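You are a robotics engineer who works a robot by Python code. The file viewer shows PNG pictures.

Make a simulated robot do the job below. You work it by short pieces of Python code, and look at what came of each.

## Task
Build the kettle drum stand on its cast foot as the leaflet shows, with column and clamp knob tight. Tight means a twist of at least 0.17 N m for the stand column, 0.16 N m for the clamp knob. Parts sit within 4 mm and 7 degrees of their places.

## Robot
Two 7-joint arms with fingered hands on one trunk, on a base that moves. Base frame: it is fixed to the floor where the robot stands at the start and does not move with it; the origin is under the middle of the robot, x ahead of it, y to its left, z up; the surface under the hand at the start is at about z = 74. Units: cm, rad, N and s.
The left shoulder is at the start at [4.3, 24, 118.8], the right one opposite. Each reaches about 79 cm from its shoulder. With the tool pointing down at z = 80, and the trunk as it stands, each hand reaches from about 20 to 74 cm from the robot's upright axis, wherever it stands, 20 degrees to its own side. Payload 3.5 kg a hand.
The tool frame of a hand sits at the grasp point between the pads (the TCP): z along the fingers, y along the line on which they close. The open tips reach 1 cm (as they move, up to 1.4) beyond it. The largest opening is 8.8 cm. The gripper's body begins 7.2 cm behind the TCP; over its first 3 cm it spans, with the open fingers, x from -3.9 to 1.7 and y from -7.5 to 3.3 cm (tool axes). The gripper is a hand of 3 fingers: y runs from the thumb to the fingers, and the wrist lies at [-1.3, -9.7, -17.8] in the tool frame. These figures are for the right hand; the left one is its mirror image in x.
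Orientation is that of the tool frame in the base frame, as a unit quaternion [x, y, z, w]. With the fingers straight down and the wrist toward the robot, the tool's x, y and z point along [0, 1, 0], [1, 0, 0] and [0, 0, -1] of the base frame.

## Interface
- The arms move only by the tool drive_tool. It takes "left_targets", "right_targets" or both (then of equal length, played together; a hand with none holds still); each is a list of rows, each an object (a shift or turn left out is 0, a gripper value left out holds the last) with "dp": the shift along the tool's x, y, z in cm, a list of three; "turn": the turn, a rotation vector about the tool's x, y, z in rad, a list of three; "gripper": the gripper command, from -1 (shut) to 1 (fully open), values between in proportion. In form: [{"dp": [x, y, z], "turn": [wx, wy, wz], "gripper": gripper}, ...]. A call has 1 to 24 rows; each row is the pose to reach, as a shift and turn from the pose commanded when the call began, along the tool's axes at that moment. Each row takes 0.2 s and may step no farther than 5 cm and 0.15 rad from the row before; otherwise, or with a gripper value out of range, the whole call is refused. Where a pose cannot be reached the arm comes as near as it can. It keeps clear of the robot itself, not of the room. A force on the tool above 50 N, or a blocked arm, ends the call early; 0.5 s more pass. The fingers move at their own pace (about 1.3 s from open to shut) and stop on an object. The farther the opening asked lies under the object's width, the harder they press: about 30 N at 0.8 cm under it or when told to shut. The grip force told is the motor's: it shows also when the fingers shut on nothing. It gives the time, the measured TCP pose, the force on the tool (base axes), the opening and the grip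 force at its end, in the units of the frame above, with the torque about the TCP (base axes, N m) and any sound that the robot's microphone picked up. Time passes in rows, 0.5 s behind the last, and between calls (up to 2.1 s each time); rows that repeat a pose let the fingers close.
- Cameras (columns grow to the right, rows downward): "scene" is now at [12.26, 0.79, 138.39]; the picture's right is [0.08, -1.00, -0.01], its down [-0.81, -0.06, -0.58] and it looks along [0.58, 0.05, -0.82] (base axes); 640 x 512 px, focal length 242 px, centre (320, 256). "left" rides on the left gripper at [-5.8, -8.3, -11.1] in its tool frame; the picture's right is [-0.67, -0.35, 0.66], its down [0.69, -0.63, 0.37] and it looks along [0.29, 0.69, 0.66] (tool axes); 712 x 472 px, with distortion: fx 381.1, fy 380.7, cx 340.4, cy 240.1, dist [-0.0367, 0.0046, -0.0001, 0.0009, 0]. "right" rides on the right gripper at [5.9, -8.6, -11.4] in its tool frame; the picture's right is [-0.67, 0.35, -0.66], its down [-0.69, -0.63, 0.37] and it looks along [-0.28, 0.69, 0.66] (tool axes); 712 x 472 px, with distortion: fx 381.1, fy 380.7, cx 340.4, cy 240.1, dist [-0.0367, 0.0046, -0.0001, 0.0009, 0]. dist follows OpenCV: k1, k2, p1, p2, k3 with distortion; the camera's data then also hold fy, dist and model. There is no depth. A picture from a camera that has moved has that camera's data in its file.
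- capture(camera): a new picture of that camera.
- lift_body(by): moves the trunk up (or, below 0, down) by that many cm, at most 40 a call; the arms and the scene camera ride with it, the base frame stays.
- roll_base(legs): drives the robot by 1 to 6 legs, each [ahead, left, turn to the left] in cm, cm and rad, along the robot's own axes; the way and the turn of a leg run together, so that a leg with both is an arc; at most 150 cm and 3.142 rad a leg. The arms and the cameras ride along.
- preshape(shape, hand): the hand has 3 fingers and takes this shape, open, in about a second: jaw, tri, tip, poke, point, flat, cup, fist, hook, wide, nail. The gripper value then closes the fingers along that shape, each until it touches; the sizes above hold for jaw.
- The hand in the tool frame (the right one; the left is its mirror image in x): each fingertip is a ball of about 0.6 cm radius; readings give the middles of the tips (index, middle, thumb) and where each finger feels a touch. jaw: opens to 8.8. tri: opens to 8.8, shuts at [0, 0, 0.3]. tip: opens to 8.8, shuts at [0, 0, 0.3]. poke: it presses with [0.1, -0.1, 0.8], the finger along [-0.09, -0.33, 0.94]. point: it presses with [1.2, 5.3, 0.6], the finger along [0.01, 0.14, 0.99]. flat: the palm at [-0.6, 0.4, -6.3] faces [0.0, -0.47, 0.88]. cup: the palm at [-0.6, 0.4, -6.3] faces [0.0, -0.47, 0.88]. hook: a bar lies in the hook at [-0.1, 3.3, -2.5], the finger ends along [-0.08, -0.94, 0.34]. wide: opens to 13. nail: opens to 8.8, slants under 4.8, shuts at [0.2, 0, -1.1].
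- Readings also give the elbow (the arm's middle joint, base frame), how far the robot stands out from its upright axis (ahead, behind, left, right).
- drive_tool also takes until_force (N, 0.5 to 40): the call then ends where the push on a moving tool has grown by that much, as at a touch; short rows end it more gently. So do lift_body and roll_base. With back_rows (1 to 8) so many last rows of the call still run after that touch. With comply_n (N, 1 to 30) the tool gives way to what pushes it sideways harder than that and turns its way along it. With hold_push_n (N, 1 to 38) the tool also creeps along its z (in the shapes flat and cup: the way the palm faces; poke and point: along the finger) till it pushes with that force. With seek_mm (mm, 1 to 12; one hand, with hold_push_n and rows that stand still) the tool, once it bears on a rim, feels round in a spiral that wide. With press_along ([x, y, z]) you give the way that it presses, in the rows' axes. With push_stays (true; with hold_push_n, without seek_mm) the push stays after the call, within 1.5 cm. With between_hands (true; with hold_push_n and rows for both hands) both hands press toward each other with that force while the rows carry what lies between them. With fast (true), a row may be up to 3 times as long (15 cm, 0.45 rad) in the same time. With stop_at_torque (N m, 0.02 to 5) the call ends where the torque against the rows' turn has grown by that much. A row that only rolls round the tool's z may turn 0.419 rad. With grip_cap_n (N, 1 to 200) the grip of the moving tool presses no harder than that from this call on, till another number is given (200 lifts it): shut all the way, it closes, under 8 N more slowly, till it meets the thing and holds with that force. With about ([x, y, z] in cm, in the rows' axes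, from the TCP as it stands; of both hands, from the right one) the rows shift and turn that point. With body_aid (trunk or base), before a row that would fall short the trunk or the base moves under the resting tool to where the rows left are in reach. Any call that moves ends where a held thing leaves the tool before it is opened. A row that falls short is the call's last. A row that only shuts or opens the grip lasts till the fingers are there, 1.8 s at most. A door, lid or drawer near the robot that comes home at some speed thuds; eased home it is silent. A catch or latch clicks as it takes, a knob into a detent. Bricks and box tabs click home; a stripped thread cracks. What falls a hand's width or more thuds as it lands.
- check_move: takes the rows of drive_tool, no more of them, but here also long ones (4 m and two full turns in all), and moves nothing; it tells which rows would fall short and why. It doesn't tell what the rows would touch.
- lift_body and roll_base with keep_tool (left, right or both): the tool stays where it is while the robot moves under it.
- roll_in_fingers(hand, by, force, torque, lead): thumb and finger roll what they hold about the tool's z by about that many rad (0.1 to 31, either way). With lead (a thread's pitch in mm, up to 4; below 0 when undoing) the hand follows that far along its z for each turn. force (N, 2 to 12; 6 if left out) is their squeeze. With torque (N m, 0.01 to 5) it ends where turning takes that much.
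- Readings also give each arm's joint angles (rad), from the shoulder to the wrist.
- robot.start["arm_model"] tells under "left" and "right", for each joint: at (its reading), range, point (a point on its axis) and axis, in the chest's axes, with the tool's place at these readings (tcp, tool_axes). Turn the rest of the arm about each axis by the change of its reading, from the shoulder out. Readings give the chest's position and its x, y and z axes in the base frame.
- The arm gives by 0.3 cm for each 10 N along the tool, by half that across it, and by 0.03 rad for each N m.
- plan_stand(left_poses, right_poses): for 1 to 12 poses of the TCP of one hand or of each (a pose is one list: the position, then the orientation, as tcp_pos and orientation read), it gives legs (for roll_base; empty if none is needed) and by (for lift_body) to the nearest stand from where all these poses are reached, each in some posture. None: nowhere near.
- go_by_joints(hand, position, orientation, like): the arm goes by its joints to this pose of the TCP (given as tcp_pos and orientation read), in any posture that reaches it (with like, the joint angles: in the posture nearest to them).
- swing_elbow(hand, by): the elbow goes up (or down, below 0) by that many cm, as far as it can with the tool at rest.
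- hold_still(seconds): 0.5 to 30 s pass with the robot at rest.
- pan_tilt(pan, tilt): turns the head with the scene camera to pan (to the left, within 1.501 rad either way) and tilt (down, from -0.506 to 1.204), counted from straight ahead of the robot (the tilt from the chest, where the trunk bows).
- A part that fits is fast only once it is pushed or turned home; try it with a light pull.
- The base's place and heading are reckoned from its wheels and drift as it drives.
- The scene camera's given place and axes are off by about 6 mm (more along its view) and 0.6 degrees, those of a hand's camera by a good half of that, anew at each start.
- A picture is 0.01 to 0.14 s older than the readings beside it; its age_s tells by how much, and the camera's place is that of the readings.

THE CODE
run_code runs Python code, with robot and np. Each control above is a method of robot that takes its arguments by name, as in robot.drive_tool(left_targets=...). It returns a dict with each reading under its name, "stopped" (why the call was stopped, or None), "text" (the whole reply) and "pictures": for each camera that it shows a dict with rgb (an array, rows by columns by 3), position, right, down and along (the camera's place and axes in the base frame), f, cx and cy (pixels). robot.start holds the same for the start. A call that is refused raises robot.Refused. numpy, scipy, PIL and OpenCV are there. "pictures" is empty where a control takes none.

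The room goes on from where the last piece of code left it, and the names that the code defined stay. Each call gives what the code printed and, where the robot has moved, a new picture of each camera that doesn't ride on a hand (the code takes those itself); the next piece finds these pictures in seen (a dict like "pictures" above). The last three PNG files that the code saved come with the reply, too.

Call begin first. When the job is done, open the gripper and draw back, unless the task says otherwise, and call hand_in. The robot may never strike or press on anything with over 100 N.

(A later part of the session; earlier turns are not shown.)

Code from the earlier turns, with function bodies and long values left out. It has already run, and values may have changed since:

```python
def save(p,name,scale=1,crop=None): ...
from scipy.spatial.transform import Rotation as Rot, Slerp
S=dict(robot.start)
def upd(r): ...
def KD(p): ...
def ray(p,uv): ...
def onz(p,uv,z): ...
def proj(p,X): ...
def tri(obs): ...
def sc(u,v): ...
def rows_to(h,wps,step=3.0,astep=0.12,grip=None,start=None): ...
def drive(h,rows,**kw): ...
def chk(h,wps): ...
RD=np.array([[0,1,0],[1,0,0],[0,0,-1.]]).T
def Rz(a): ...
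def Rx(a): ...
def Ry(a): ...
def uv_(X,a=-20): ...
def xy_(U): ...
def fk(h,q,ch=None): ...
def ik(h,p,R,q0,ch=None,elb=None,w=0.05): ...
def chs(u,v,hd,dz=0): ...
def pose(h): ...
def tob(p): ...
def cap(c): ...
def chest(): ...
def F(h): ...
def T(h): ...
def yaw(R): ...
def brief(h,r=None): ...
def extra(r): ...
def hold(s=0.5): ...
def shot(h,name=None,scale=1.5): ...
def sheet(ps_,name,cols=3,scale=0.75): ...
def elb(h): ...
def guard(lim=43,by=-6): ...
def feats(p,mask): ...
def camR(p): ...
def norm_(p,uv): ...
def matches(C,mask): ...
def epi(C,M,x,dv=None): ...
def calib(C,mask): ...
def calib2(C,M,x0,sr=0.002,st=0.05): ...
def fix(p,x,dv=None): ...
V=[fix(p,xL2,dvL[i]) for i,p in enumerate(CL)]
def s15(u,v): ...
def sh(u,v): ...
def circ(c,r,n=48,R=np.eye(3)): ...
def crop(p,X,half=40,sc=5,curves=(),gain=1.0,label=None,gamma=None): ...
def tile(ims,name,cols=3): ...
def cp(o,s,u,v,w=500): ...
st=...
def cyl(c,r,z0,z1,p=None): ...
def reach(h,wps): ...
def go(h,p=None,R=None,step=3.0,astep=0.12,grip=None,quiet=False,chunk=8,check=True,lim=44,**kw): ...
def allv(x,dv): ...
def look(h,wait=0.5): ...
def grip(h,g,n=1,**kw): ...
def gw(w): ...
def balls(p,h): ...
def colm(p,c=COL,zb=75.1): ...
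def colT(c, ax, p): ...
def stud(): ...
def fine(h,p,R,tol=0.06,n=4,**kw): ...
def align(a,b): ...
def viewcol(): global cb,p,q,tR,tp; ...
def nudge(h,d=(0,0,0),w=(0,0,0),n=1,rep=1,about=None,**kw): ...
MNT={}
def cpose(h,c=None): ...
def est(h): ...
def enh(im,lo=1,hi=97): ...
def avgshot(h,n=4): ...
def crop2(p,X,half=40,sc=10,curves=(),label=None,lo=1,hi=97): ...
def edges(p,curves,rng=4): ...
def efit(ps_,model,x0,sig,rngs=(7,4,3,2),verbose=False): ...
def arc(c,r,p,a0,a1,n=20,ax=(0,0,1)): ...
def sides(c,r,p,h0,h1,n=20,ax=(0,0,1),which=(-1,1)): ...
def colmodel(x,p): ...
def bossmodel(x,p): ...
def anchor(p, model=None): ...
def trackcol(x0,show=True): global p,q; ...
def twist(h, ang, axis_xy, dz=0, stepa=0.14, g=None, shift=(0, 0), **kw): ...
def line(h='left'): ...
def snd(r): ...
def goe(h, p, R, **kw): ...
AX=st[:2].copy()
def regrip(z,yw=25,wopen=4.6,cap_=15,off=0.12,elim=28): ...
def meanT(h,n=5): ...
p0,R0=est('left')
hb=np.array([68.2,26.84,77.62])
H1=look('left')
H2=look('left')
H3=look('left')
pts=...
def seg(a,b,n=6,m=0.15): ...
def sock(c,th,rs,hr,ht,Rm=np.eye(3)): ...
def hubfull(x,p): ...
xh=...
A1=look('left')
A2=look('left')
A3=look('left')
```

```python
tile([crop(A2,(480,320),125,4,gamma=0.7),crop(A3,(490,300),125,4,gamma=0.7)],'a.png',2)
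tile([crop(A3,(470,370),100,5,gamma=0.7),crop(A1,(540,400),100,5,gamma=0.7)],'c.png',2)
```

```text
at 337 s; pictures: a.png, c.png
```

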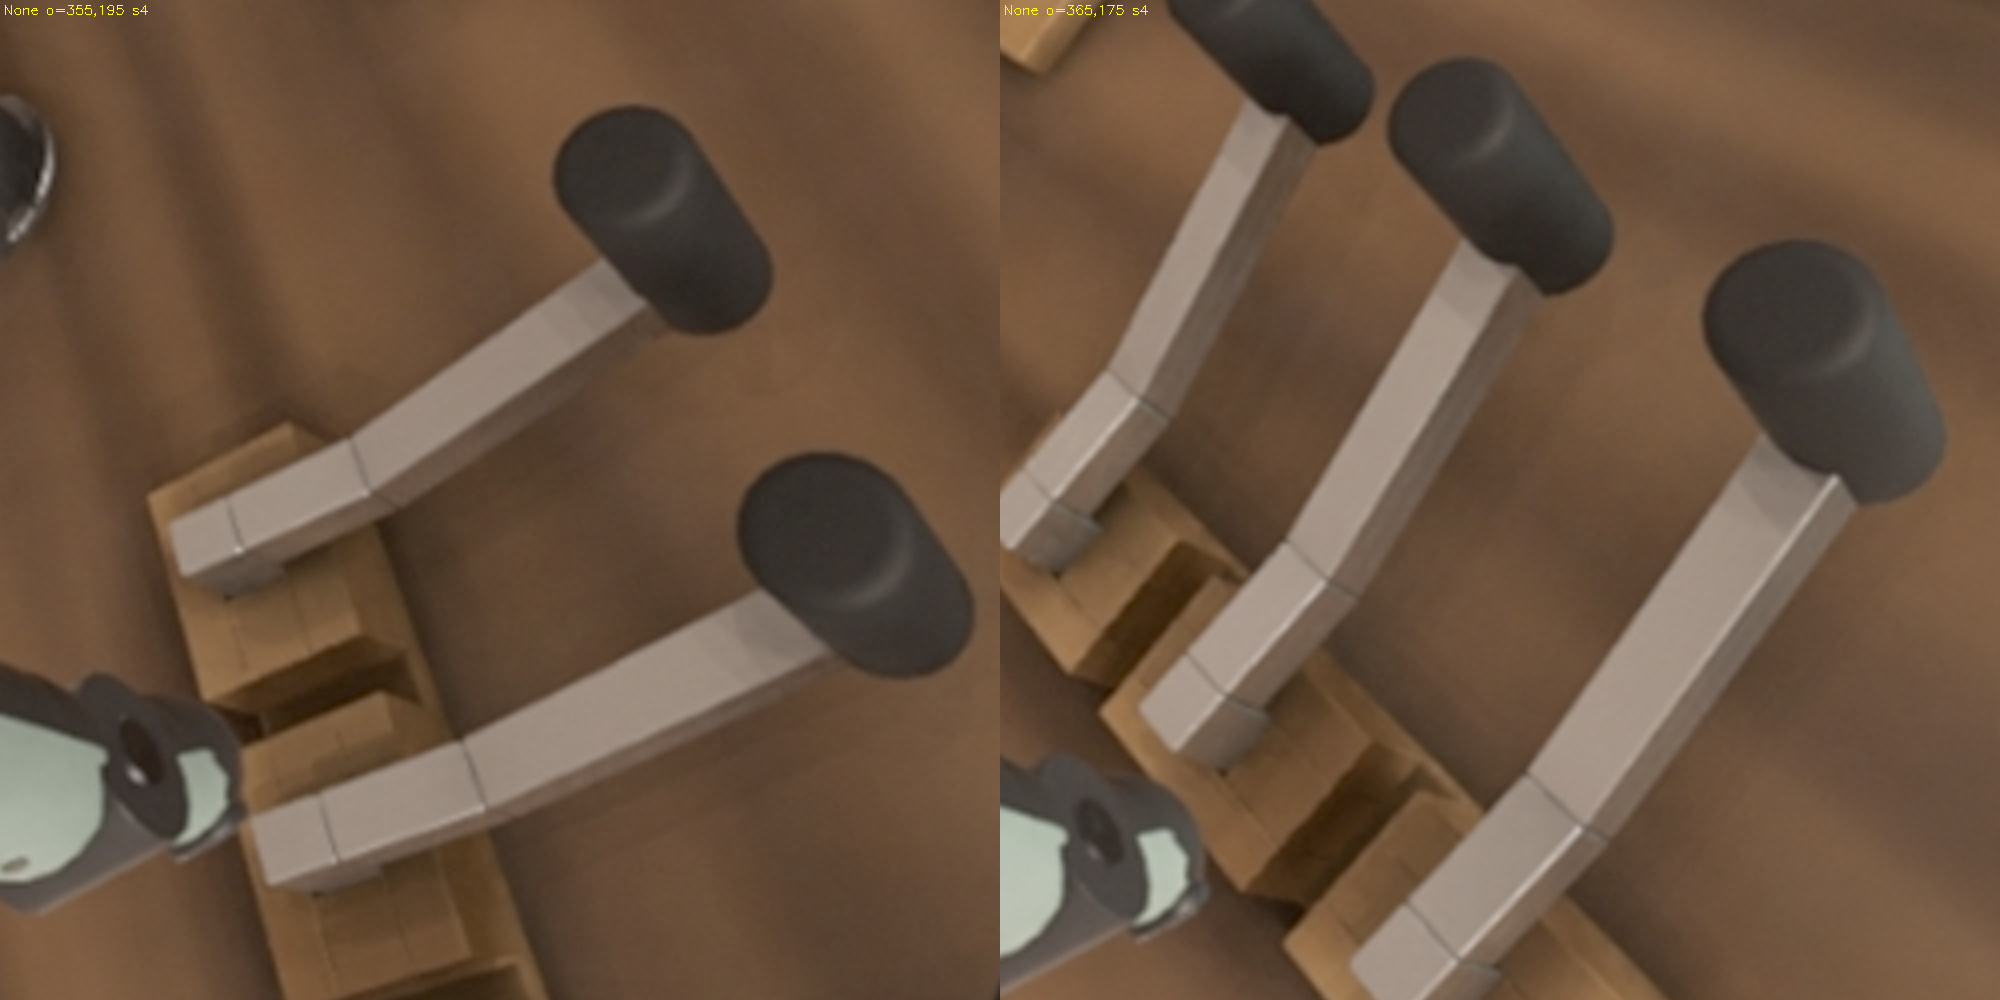

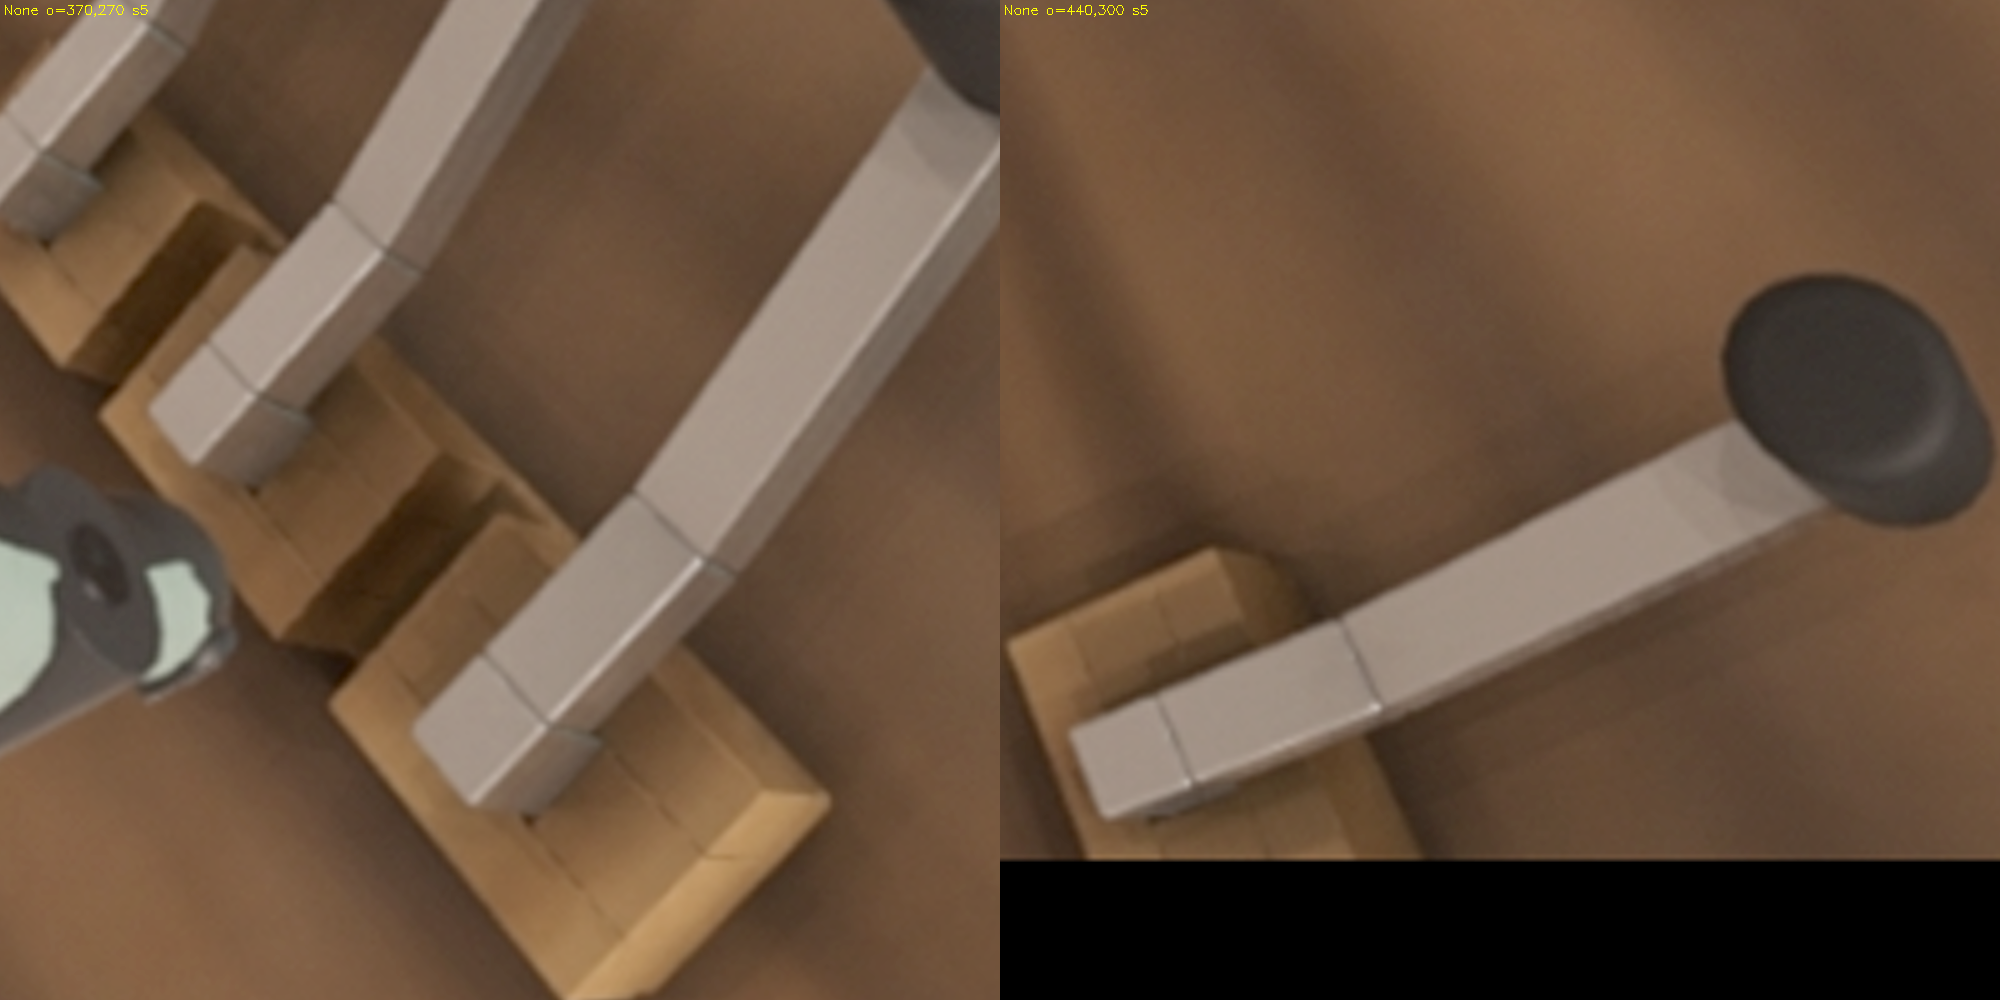

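```python
a2=lambda u,v:(A2,cp((355,195),4,u,v,1000));a3=lambda u,v:(A3,cp((365,175),4,u,v,1000));a3b=lambda u,v:(A3,cp((370,270),5,u,v,1000));a1=lambda u,v:(A1,cp((440,300),5,u,v,1000))
print('far: end far corner',tri([a2(170,525),a1(1070,733)]));print('end near',tri([a2(182,577),a1(1105,820)]))
print('peg line near',tri([a2(243,550),a1(1195,783),a3b(43,148)]));print('bend far',tri([a2(351,438),a1(1340,618),a3(1112,370)]));print('bend near',tri([a2(370,488),a1(1381,708),a3(1140,397)]))
print('rack hole',tri([a2(228,597),a1(1153,822),a3b(46,244)]))
print('tip top',tri([a2(622,162),a1(1825,368)]))
print('mid: end far',tri([a2(252,820),a3b(150,408)]));print('end near',tri([a2(267,883),a3b(195,465)]));print('peg line',tri([a2(338,861),a3b(256,398)]));print('bend far',tri([a2(465,740),a3b(333,203)]));print('bend near',tri([a2(484,806),a3b(385,251)]));print('rack hole',tri([a2(318,896),a3b(254,490)]));print('tip top',tri([a2(820,525),a3(1447,108)]))
for n,uv in dict(endfar=(413,733),endnear=(471,805),peg=(550,722),bendfar=(637,492),bendnear=(703,556)).items(): print('near',n,onz(*a3b(*uv),77.7))
print(onz(A3,(684/1.4,(1318-661)/1.4),74))
kn=np.array([66.6,50.87,75.04])
tile([crop2(c,kn,35,9,[circ(kn,0.35),circ(kn,1.4),circ(kn-[0,0,1.6],1.8)],hi=99) for c in(A1,V[12],V[7])],'a.png')
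```

```text
far: end far corner (array([53.641, 45.73 , 78.282]), [0.07, 0.07])
end near (array([52.663, 45.688, 78.368]), [0.05, 0.05])
peg line near (array([52.726, 44.577, 78.112]), [0.05, 0.05, 0.02])
bend far (array([53.768, 42.259, 77.866]), [0.07, 0.06, 0.03])
bend near (array([52.792, 42.217, 77.987]), [0.09, 0.08, 0.03])
rack hole (array([52.673, 45.871, 76.675]), [0.1, 0.07, 0.03])
tip top (array([53.434, 36.065, 82.242]), [0.1, 0.1])
mid: end far (array([48.779, 45.746, 78.004]), [0.02, 0.02])
end near (array([47.869, 45.814, 77.883]), [0.01, 0.01])
peg line (array([47.877, 44.645, 77.784]), [0.02, 0.02])
bend far (array([48.909, 42.226, 77.635]), [0.04, 0.04])
bend near (array([47.946, 42.225, 77.675]), [0.01, 0.01])
rack hole (array([47.79 , 45.853, 76.401]), [0.05, 0.05])
tip top (array([48.463, 35.919, 82.298]), [0.0, 0.0])
near endfar [43.851 45.824 77.7  ]
near endnear [42.912 45.819 77.7  ]
near peg [42.91  44.547 77.7  ]
near bendfar [43.849 42.133 77.7  ]
near bendnear [42.934 42.121 77.7  ]
[41.659 47.378 74.   ]
at 337 s; pictures: a.png
```

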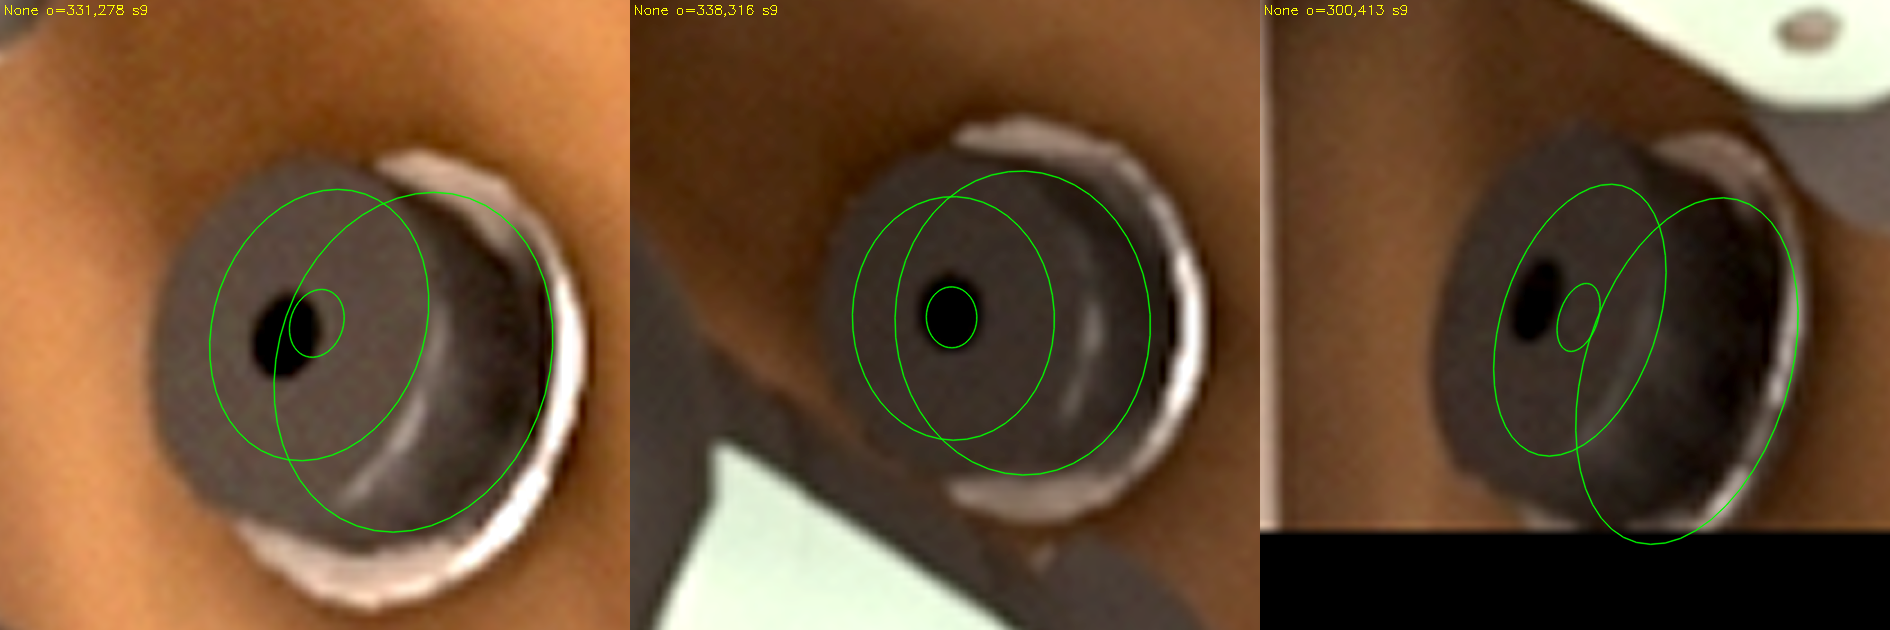

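```python
print('board foot',[onz(H1,s15(u,v),74).round(1) for u,v in[(640,365),(930,100),(305,678)]],[onz(A1,((u+.5)/1.4-.5,(v+.5)/1.4-.5),74).round(1) for u,v in[(520,325),(900,40)]])
print('leaflet corner',tri([(V[0],s15(750,42)),(V[1],s15(699,65))]),tri([(V[1],s15(405,632)),(A2,((1378-997+.5)/1.4-.5,191/1.4))]))
print('board top corner',tri([(A1,(352/1.4,352/1.4)),(A2,((1338-997)/1.4,244/1.4))]))
def segd(a,b,P):
    t=np.clip((P-a)@(b-a)/((b-a)@(b-a)),0,1);return np.linalg.norm(a+t[:,None]*(b-a)-P,axis=1).min()
OBS=np.array([[*AX,z] for z in np.linspace(78,94.3,9)])
def clear(h,p=None,R=None):
    q=np.array(S[h+'_joint angles'])
    if p is not None: q,e,_=ik(h,np.array(p,float),R,q)
    tp,tR,pts,_=fk(h,q);cam=tp+tR@MNT[h][0]
    return dict(fore=round(segd(pts[3],pts[5],OBS),1),hand=round(segd(pts[5],tp+tR@[0,-2,-9],OBS),1),cam=round(np.linalg.norm(OBS-cam,axis=1).min(),1),elb=pts[3].round(0),q=q.round(2))
for yw in(0,-30,-50,-70): print(yw,clear('left',[68.15,26.8,76.6],Rz(yw)@RD))
```

```text
board foot [array([74.9, 24. , 74. ]), array([74.7,  5.9, 74. ]), array([74.6, 56.4, 74. ])] [array([75.1, 47.9, 74. ]), array([75.1, 20.2, 74. ])]
leaflet corner (array([76.216,  9.41 , 83.259]), [0.04, 0.04]) (array([75.617, 51.254, 83.391]), [0.06, 0.06])
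board top corner (array([73.798, 55.796, 83.452]), [0.04, 0.04])
0 {'fore': np.float64(9.4), 'hand': np.float64(13.4), 'cam': np.float64(11.5), 'elb': array([30., 29., 93.]), 'q': array([ 0.46,  0.33, -0.02,  1.34,  0.63, -1.24,  0.43])}
-30 {'fore': np.float64(13.2), 'hand': np.float64(18.1), 'cam': np.float64(11.7), 'elb': array([32., 32., 95.]), 'q': array([ 0.53,  0.43, -0.01,  1.18,  1.12, -1.26, -0.25])}
-50 {'fore': np.float64(13.9), 'hand': np.float64(20.6), 'cam': np.float64(14.3), 'elb': array([35., 31., 97.]), 'q': array([ 0.64,  0.43,  0.05,  0.97,  1.35, -1.44, -0.66])}
-70 {'fore': np.float64(13.6), 'hand': np.float64(21.3), 'cam': np.float64(17.7), 'elb': array([ 39.,  30., 101.]), 'q': array([ 0.82,  0.42,  0.14,  0.65,  1.44, -1.65, -1.04])}
at 337 s; pictures: none, as the robot has not moved
```

```python
go('left',[56,38,90],Rz(-20)@RD,quiet=True)
grip('left',gw(7.6))
RH=Rz(-60)@RD
go('left',[66,29,86],RH,quiet=True)
go('left',[68.1,26.8,81],RH,step=1.5,until_force=5)
p=look('left')
def hubm(x,p,dims=(1.87,.6,.5,.41,2.91,2.46)):
    Rm=Rot.from_rotvec([x[4],x[5],0]).as_matrix();ax=Rm[:,2]
    c=np.array(x[:3]);cs=[circ(c,dims[3],20,Rm),arc(c-0.1*ax,dims[4],p,130,230,16,ax),arc(c-dims[5]*ax,dims[4],p,-50,50,16,ax)]
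    for k in range(3): cs+=sock(c,x[3]+k*2*np.pi/3,dims[0],dims[1],dims[2],Rm)
    return cs
x=efit([p],hubm,[68.1,26.8,77.8,1.08,0,0],[.3,.3,.2,.1,.001,.001],(6,4,2),True);print(x,est('left')[0])
tile([crop2(p,hb+[0,0,1],150,3,hubm(x,p)+balls(p,'left'),hi=99)],'a.png',1)
```

```text
elbow lowered to [23. 36. 94.]
left p [67.967 26.962 81.02 ] yaw -60.0 z [-0.003  0.005 -1.   ] F [ 0.7 -0.3 -0.4] T [ 0.025  0.02  -0.03 ] open 7.49 gf 0.0 elb [36. 31. 98.] stop None
   err [-0.133  0.162  0.02 ] 0.006
  fit med 0.06
[68.008 26.817 77.714  1.078 -0.    -0.   ] [67.934 26.904 80.927]
at 346 s; pictures: scene, a.png
```

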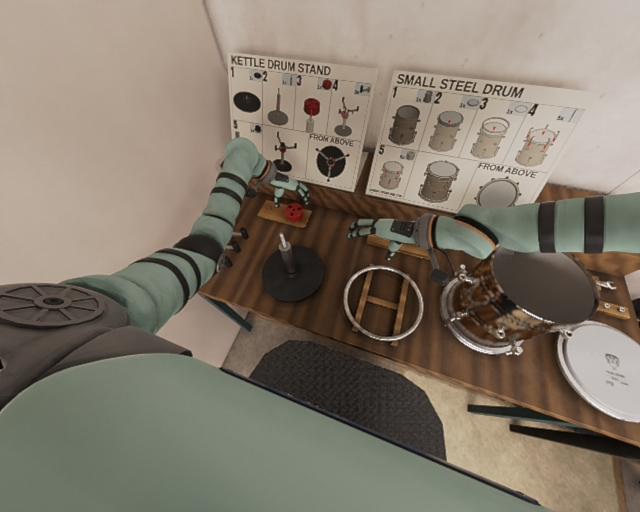

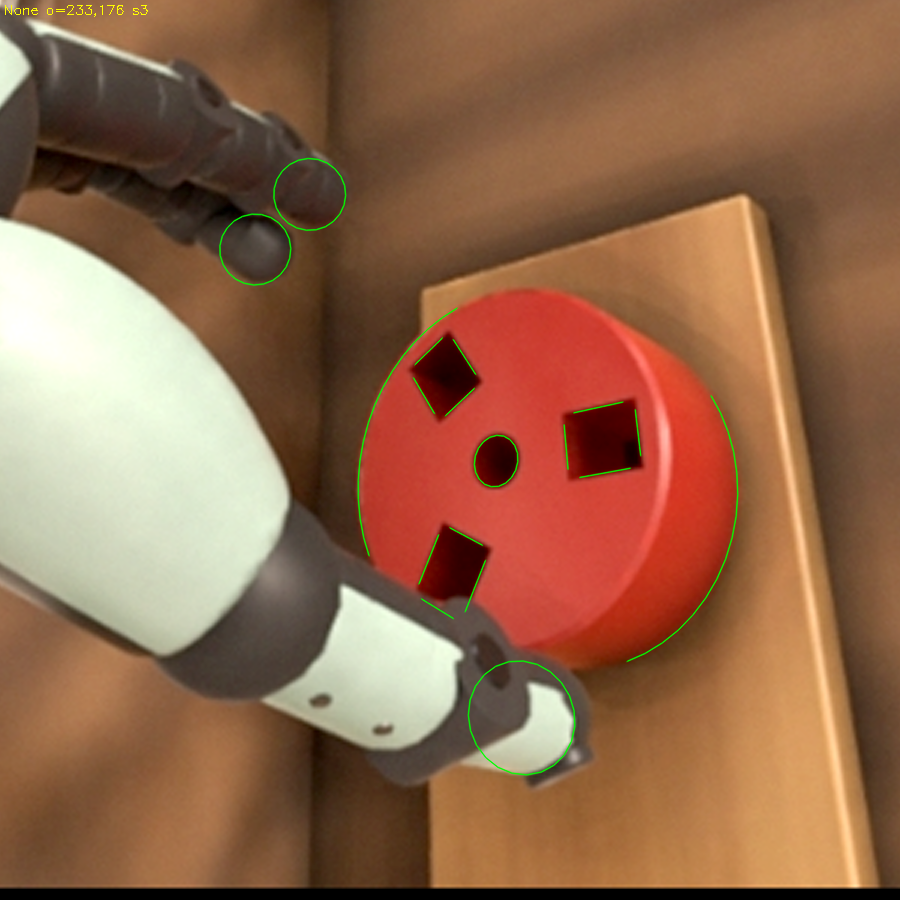

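```python
r=goe('left',[68.0,26.85,76.8],RH,step=0.8,until_force=3);line()
if not r['stopped']:
    r=drive('left',[{'gripper':gw(w)} for w in (7.2,6.8,6.5,6.2,5.9,5.6,5.3)]+[{'gripper':-1}]*3,grip_cap_n=14);line();extra(r);print(S['left_fingertips'])
    r=nudge('left',(0,0,2),n=4,until_force=10);line()
    if not r['stopped']:
        r=nudge('left',(0,0,4),n=4);r=hold(1.0);line();extra(r)
p=look('left');tp,tR=cpose('left',cap('left'))
x=efit([p],hubm,[*(tp+[0,0,0.95]),1.08,0,0],[.3,.3,.3,.1,.05,.05],(8,5,3,2),True);print(x,tR.T@(x[:3]-tp))
tile([crop2(p,tp,150,3,hubm(x,p)+balls(p,'left'),hi=99)],'a.png',1)
```

```text
p [68.03 26.86 78.35] yaw -60 z [-0.002 -0.002] F [ 0.6 -0.8  1.2] T [0.05 0.02 0.  ] op 7.51 gf 0.1 elb [36. 30. 98.] | stopped in row 5 (left hand): the force on the tool changed by as much as was asked; the commanded pose now lies on the row's line, as far along as the tool got
  fit med 0.1
[67.953 27.072 79.516  1.037 -0.093  0.14 ] [ 0.08  -0.247 -1.121]
at 349 s; pictures: scene, a.png
```

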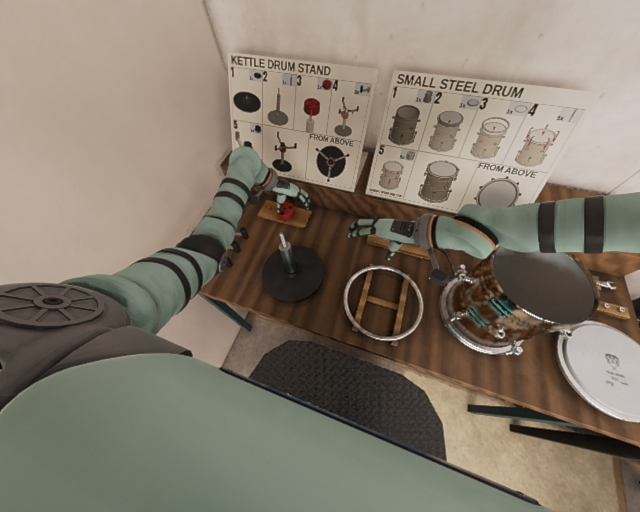

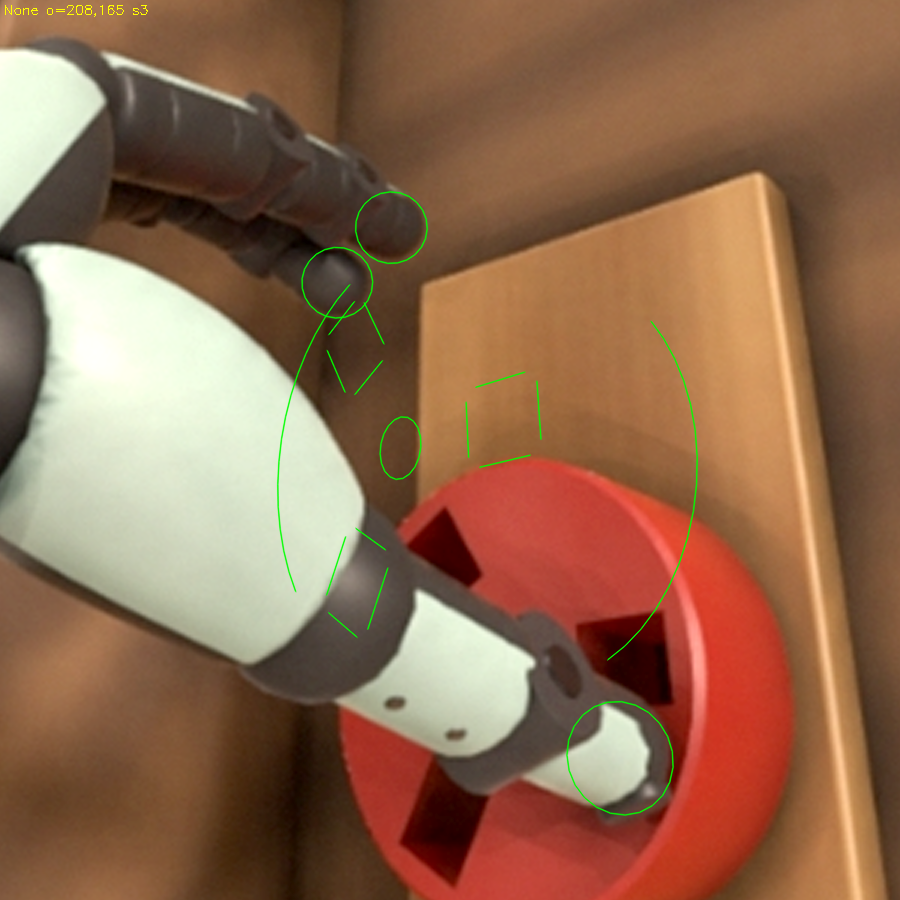

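```python
extra(r)
pold=p
r=nudge('left',(0,0,3.5),n=4);line()
p=look('left');hold(1.0);p2=look('left')
print(onz(pold,cp((208,165),3,760,175,900),75.15),onz(H1,s15(797,492),75.15))
save(p2,'a.png',1.5)
q=look('right',0);save(q,'c.png',1.5)
```

```text
| left_touch: [-, -, [-0.08, -4.53, 0.85]]
   | left joints allow a turn about the tool's z of: [0.349, -2.967]
   | stopped in row 5 (left hand): the force on the tool changed by as much as was asked; the commanded pose now lies on the row's line, as far along as the tool got
 p [67.94 26.96 81.7 ] yaw -60 z [ 0.    -0.003] F [-0.3 -0.3 -0.5] T [ 0.03 -0.02  0.03] op 7.63 gf 0.1 elb [36. 31. 98.] | None
[64.405 22.139 75.15 ] [64.338 22.046 75.15 ]
at 352 s; pictures: scene, a.png, c.png
```

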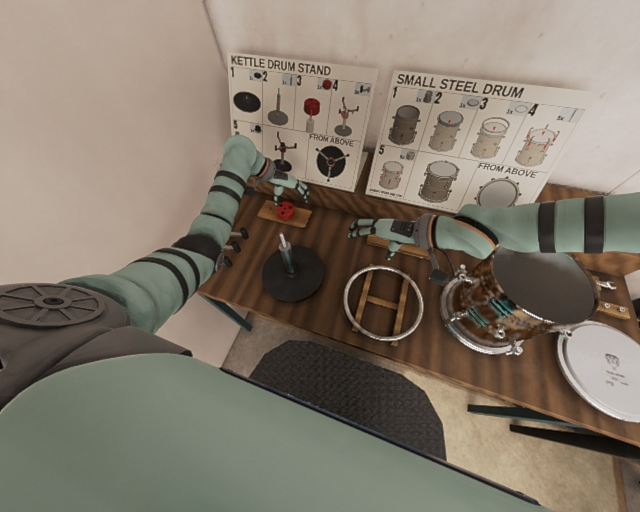

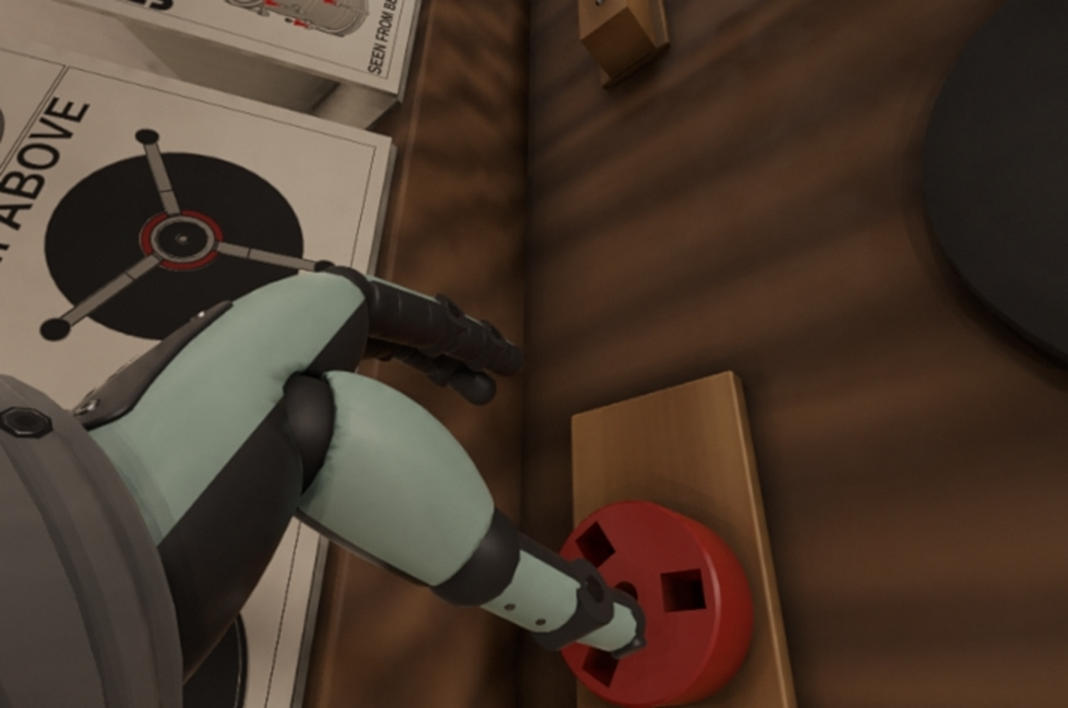

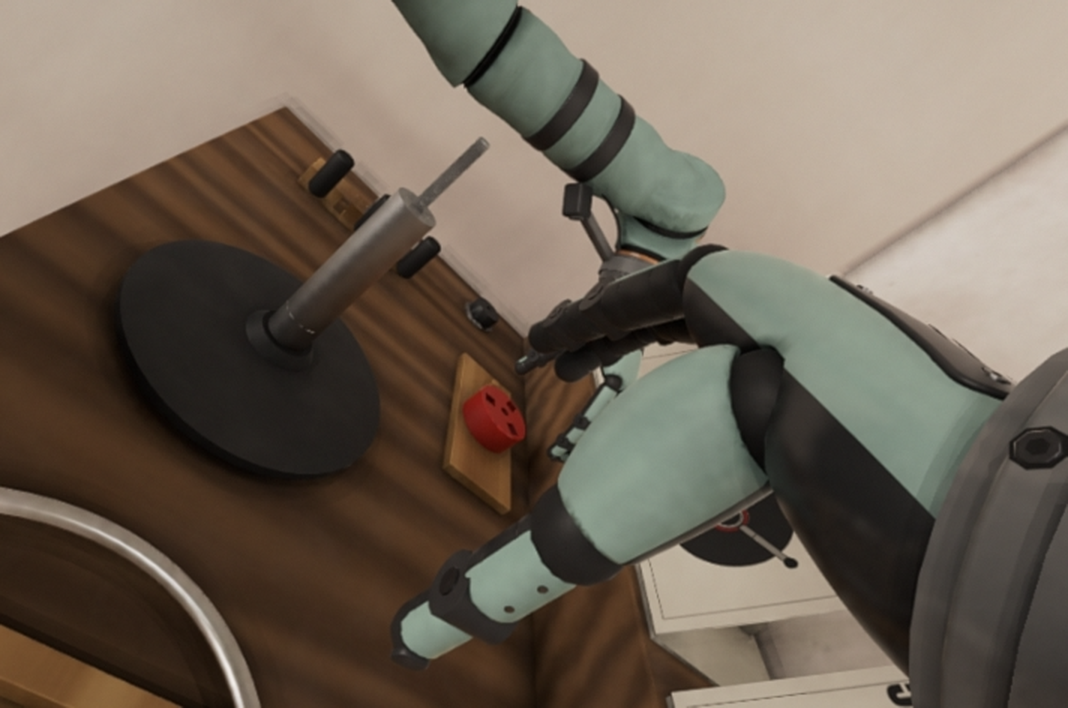

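```python
c=onz(p2,s15(683,590),77.71);print(c)
guess=c+1.87*np.array([1,0.1,0]);print(guess)
go('left',[guess[0],guess[1],81],RH,step=1.5,until_force=5)
p=look('left')
x=efit([p],hubm,[*guess,1.12,0,0],[.4,.4,.2,.1,.001,.001],(12,8,4,2),True);print(x,est('left')[0])
tile([crop2(p,guess+[0,0,1],150,3,hubm(x,p)+balls(p,'left'),hi=99)],'a.png',1)
```

```text
[65.743 29.726 77.71 ]
[67.613 29.913 77.71 ]
left p [67.673 29.877 81.24 ] yaw -60.0 z [ 0.002  0.005 -1.   ] F [-1.2  0.2 -0.3] T [ 0.02  -0.025  0.01 ] open 7.64 gf 0.1 elb [36. 32. 99.] stop None
   err [ 0.06  -0.036  0.24 ] 0.006
  fit med 0.03
[67.756 29.767 77.853  1.101 -0.    -0.   ] [67.643 29.811 81.265]
at 354 s; pictures: scene, a.png
```

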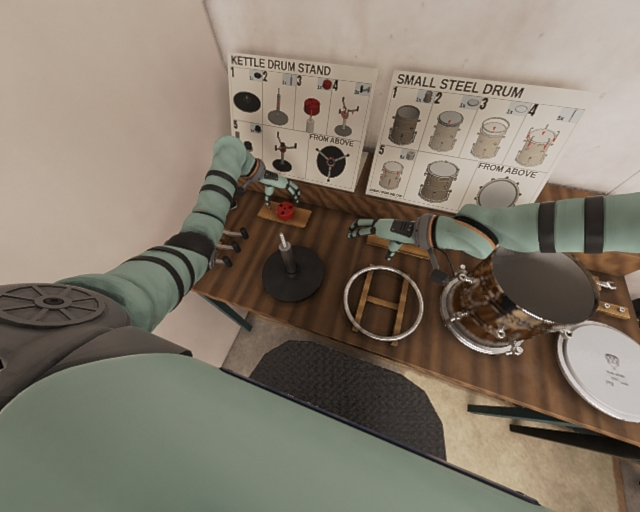

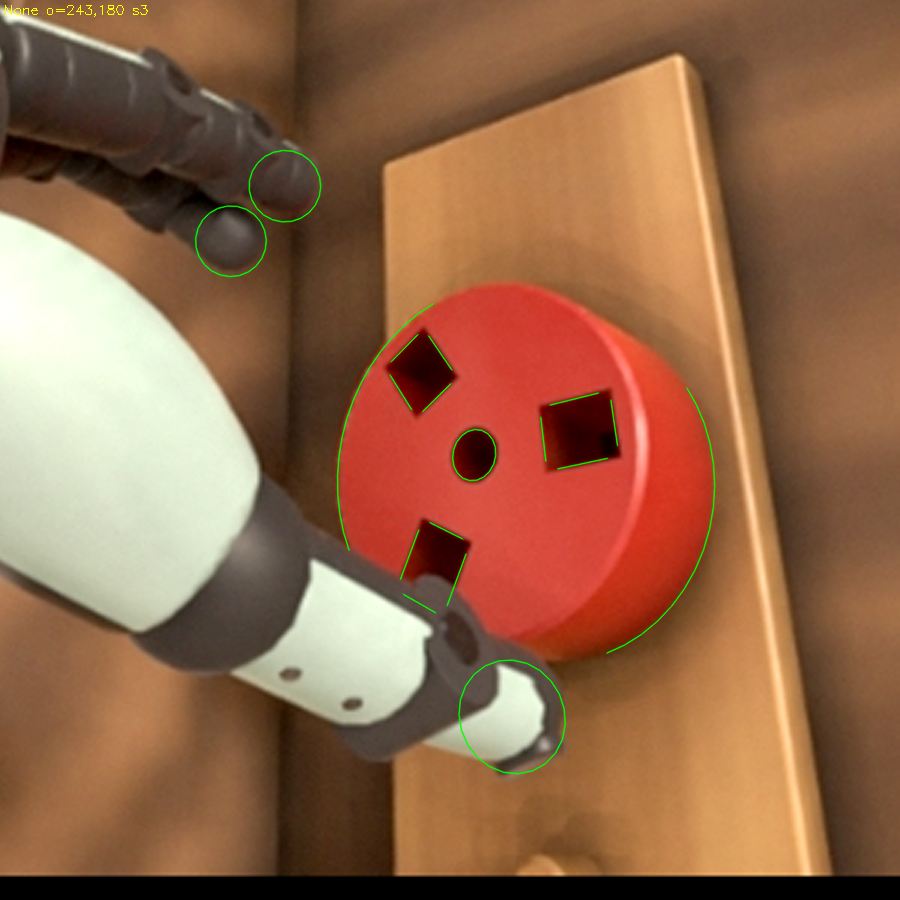

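```python
xh0=x.copy()
def hubcheck(x0,rng=(8,4,2)):
    global p
    p=look('left');x=efit([p],hubm,x0,[.4,.4,.15,.1,.001,.001],rng)
    E=edges(p,hubm(x,p),2);print('hub',x,'edge strength',np.mean(np.concatenate([e[2] for e in E])).round(2));return x
r=goe('left',[*xh0[:2],79.0],RH,step=0.8,until_force=3);line()
x=hubcheck(xh0)
if not r['stopped'] and np.linalg.norm(x[:2]-xh0[:2])<0.3:
    r=goe('left',[*x[:2],76.85],RH,step=0.6,until_force=3);line()
    x=hubcheck(x)
tile([crop2(p,x[:3],150,3,hubm(x,p)+balls(p,'left'),hi=99)],'a.png',1)
```

```text
p [67.66 29.73 78.99] yaw -60 z [-0.007  0.002] F [-0.1  0.8  0.2] T [0.   0.   0.01] op 7.64 gf 0.1 elb [36. 31. 99.] | None
hub [67.642 29.779 77.781  1.102 -0.    -0.   ] edge strength 0.91
 p [67.64 29.87 76.84] yaw -60 z [ 0.001 -0.004] F [0.1 0.  0.7] T [ 0.02 -0.02  0.06] op 7.64 gf 0.0 elb [36. 31. 99.] | None
hub [67.637 29.818 77.814  1.1   -0.    -0.   ] edge strength 0.82
at 358 s; pictures: scene, a.png
```

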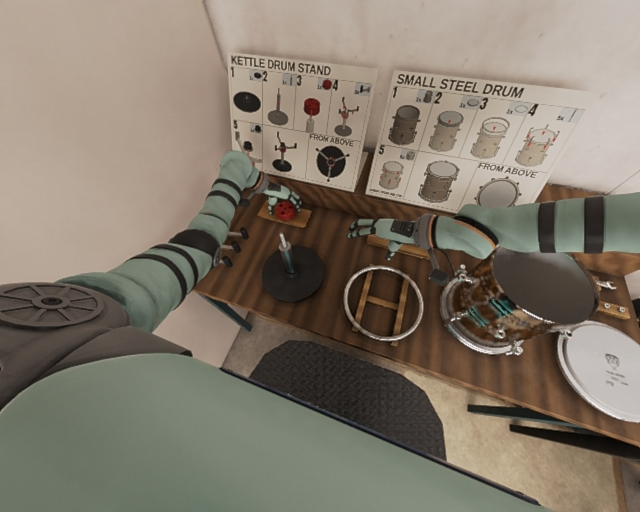

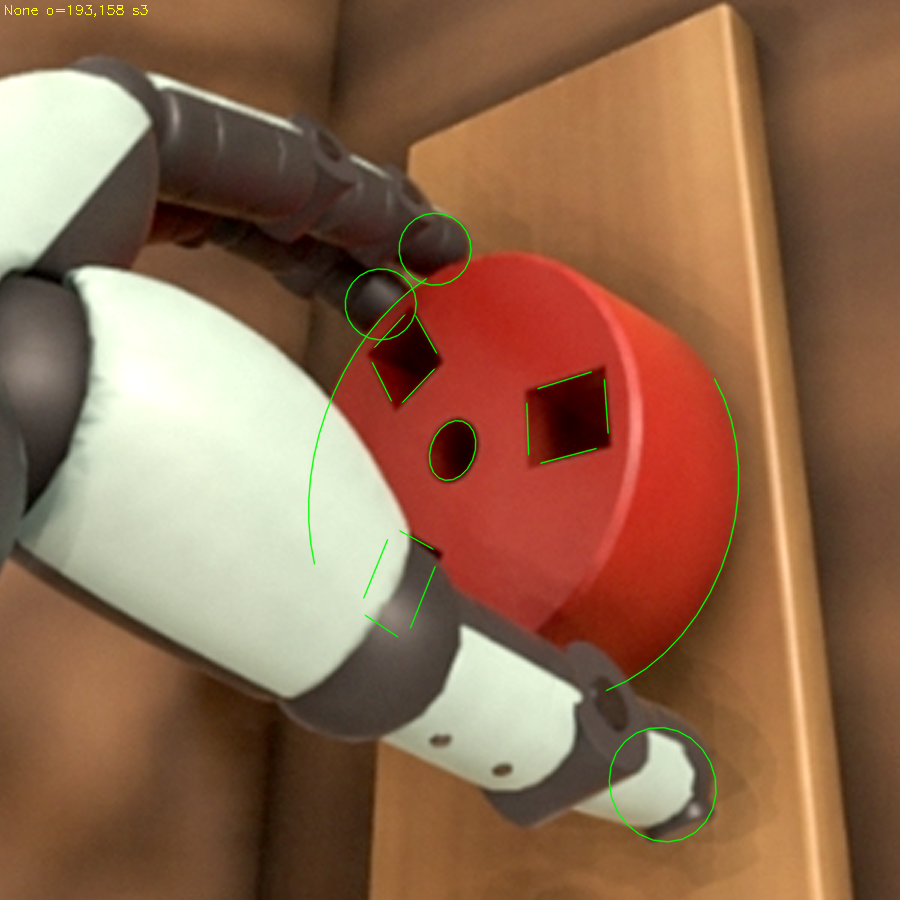

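```python
r=drive('left',[{'gripper':gw(w)} for w in (7.2,6.8,6.5,6.2,5.9,5.6,5.3)]+[{'gripper':-1}]*3,grip_cap_n=13);line();extra(r);print(S['left_fingertips'])
r=nudge('left',(0,0,2),n=4,until_force=10);line()
if not r['stopped']:
    r=nudge('left',(0,0,4),n=4);r=hold(1.0);line();extra(r)
def hubL(x,p):
    cs=hubm(x,p)
    if p['cam']!='left': return cs
    Rm=Rot.from_rotvec([x[4],x[5],0]).as_matrix();ax=Rm[:,2];c=np.array(x[:3])
    return [cs[0],arc(c-2.46*ax,2.91,p,-30,60,16,ax)]+cs[7:]+sides(c,2.91,p,-2.2,-0.3,8,ax,(1,))
p=look('left');tp,tR=cpose('left',cap('left'))
x=efit([p],hubL,[*(tp+[0,0,0.95]),1.1,0,0],[.3,.3,.3,.1,.05,.05],(8,5,3,2),True);print(x,tR.T@(x[:3]-tp))
tile([crop2(p,tp,150,3,hubL(x,p)+balls(p,'left'),hi=99)],'a.png',1)
```

```text
p [67.67 29.88 76.87] yaw -60 z [ 0.002 -0.004] F [ 0.3 -0.6 -0.5] T [-0.04  0.01 -0.01] op 5.37 gf 13.0 elb [36. 31. 99.] | None
   | left_mean force: [-0.05, -0.07, -0.11]
   | left_touch: [[-0.63, 2.98, 0.4], [0.68, 2.99, 0.25], [-0.1, -2.82, 0.29]]
   | right_mean force: [0.12, 0.01, 0.0]
   | left joints allow a turn about the tool's z of: [0.175, -2.967]
[[-0.63, 3.35, 0.34], [0.68, 3.27, 0.32], [-0.12, -3.16, 0.27]]
 p [67.72 29.79 78.82] yaw -60 z [ 0.    -0.002] F [-0.5 -0.3 -0.4] T [-0.01 -0.04  0.02] op 5.37 gf 13.2 elb [36. 31. 99.] | None
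 p [67.78 29.87 82.77] yaw -60 z [ 0.    -0.003] F [ 0.2 -0.2 -0.5] T [ 0.01 -0.04 -0.01] op 5.36 gf 12.5 elb [36. 32. 99.] | None
   | left_mean force: [-0.12, -0.14, -0.64]
   | left_touch: [[-0.57, 2.96, 0.41], [0.6, 2.92, 0.3], [-0.12, -2.82, 0.33]]
   | right_mean force: [0.32, -0.15, 0.1]
  fit med 0.09
[67.785 29.808 83.652  1.12   0.     0.003] [-0.023  0.064 -0.932]
at 365 s; pictures: scene, a.png
```

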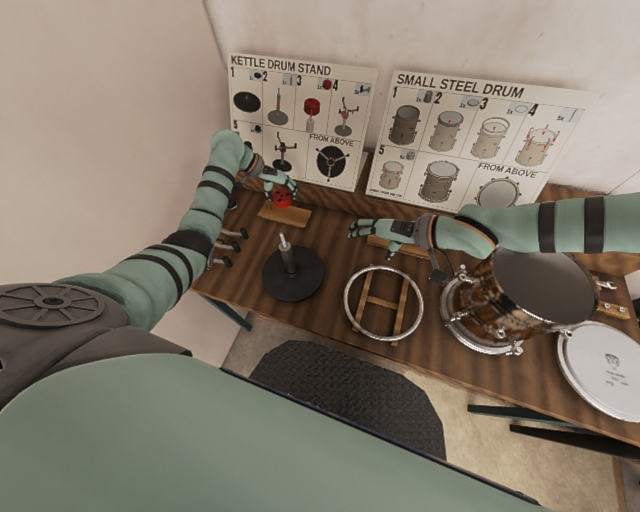

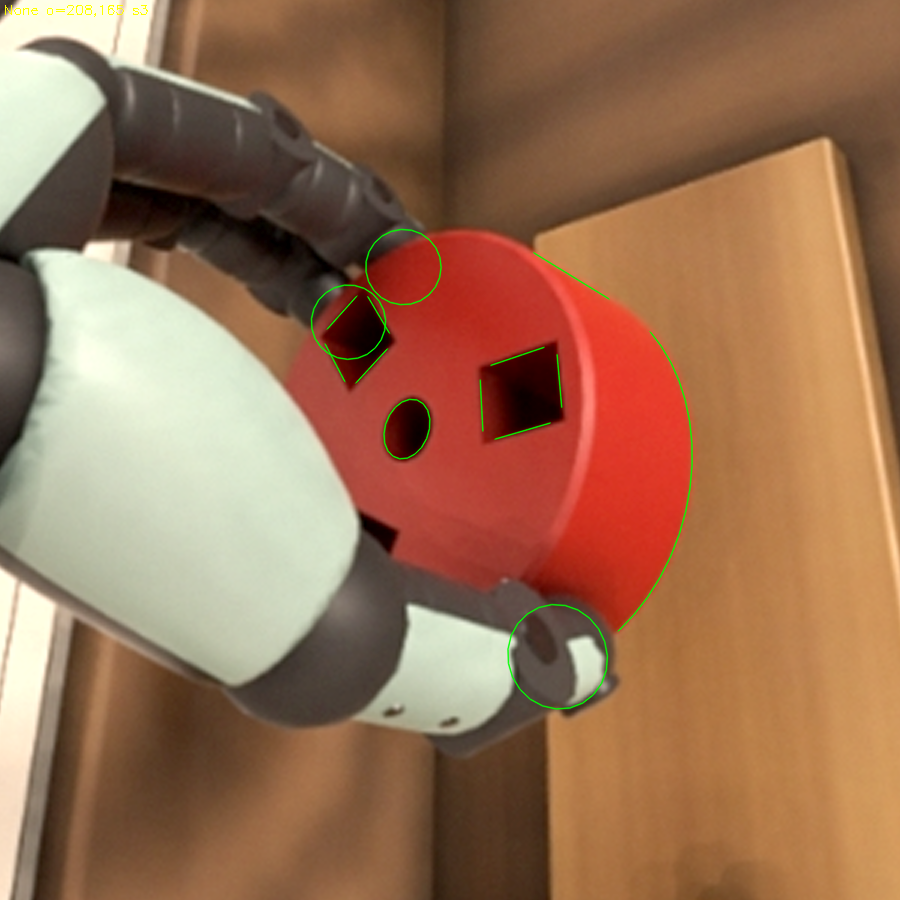

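```python
hubT=tR.T@(x[:3]-tp);hubyaw=np.degrees(x[3])-yaw(tR);print(hubyaw)
print(reach('left',[([64,29,99],RH),([*AX,100],RH),([*AX,90.7],RH),([*AX,90.7],Rz(-120)@RD)]))
go('left',[64,29,99],RH,step=2,quiet=True)
go('left',[*AX,100],RH,step=2)
ZB=st[2]-1.22
def rodm(x,p,top=True):
    c=np.r_[x[0],x[1],x[2]]   # centre of the column's shoulder
    cs=sides(c,1.4,p,-9,-0.3,16)+sides(c,0.39,p,0.8,4.6,10)+[arc(c,1.4,p,-60,60,14),arc(c,1.4,p,110,150,5),arc(c,1.4,p,210,250,5)]
    return cs
p=look('left');q=look('right',0);tp,tR=est('left')
for c in(p,q): print(efit([c],rodm,[*AX,ZB+12],[.3,.3,.05],(6,3,2),True))
xr=efit([p,q],rodm,[*AX,ZB+12],[.3,.3,.3],(6,3,2),True);print(xr)
xh=efit([p],hubL,[*(tp+tR@hubT),np.radians(yaw(tR)+hubyaw),0,0],[.3,.3,.3,.1,.05,.05],(8,5,3,2),True);print(xh)
def hubO(x,p):
    Rm=Rot.from_rotvec([x[4],x[5],0]).as_matrix();ax=Rm[:,2];c=np.array(x[:3]);return [circ(c,2.91,48,Rm),circ(c-2.46*ax,2.91,48,Rm)]+sides(c,2.91,p,-2.46,0,8,ax)
tile([crop2(p,[*AX,94],125,4,hubL(xh,p)+rodm(xr,p)+[circ([*xr[:2],xr[2]+5.1],.39)],hi=99),crop2(q,[*AX,93],125,4,hubO(xh,q)+rodm(xr,q)+[circ([*xr[:2],xr[2]+5.1],.39)],hi=99)],'a.png',2)
```

```text
123.97609788619812
(True, 'every row is in reach')
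left p [48.254 19.17  99.87 ] yaw -60.0 z [ 0.007  0.003 -1.   ] F [ 0.4  0.6 -1.2] T [ 0.022 -0.003 -0.01 ] open 5.32 gf 12.7 elb [27. 41. 99.] stop None
   err [-0.185  0.051 -0.13 ] 0.008
  fit med 0.22
[48.421 19.014 89.2  ]
  fit med 0.2
[48.405 19.109 89.011]
  fit med 0.25
[48.43  19.005 89.066]
  fit med 0.21
[ 48.361  19.092 100.837   1.128  -0.003  -0.   ]
at 370 s; pictures: scene, a.png
```

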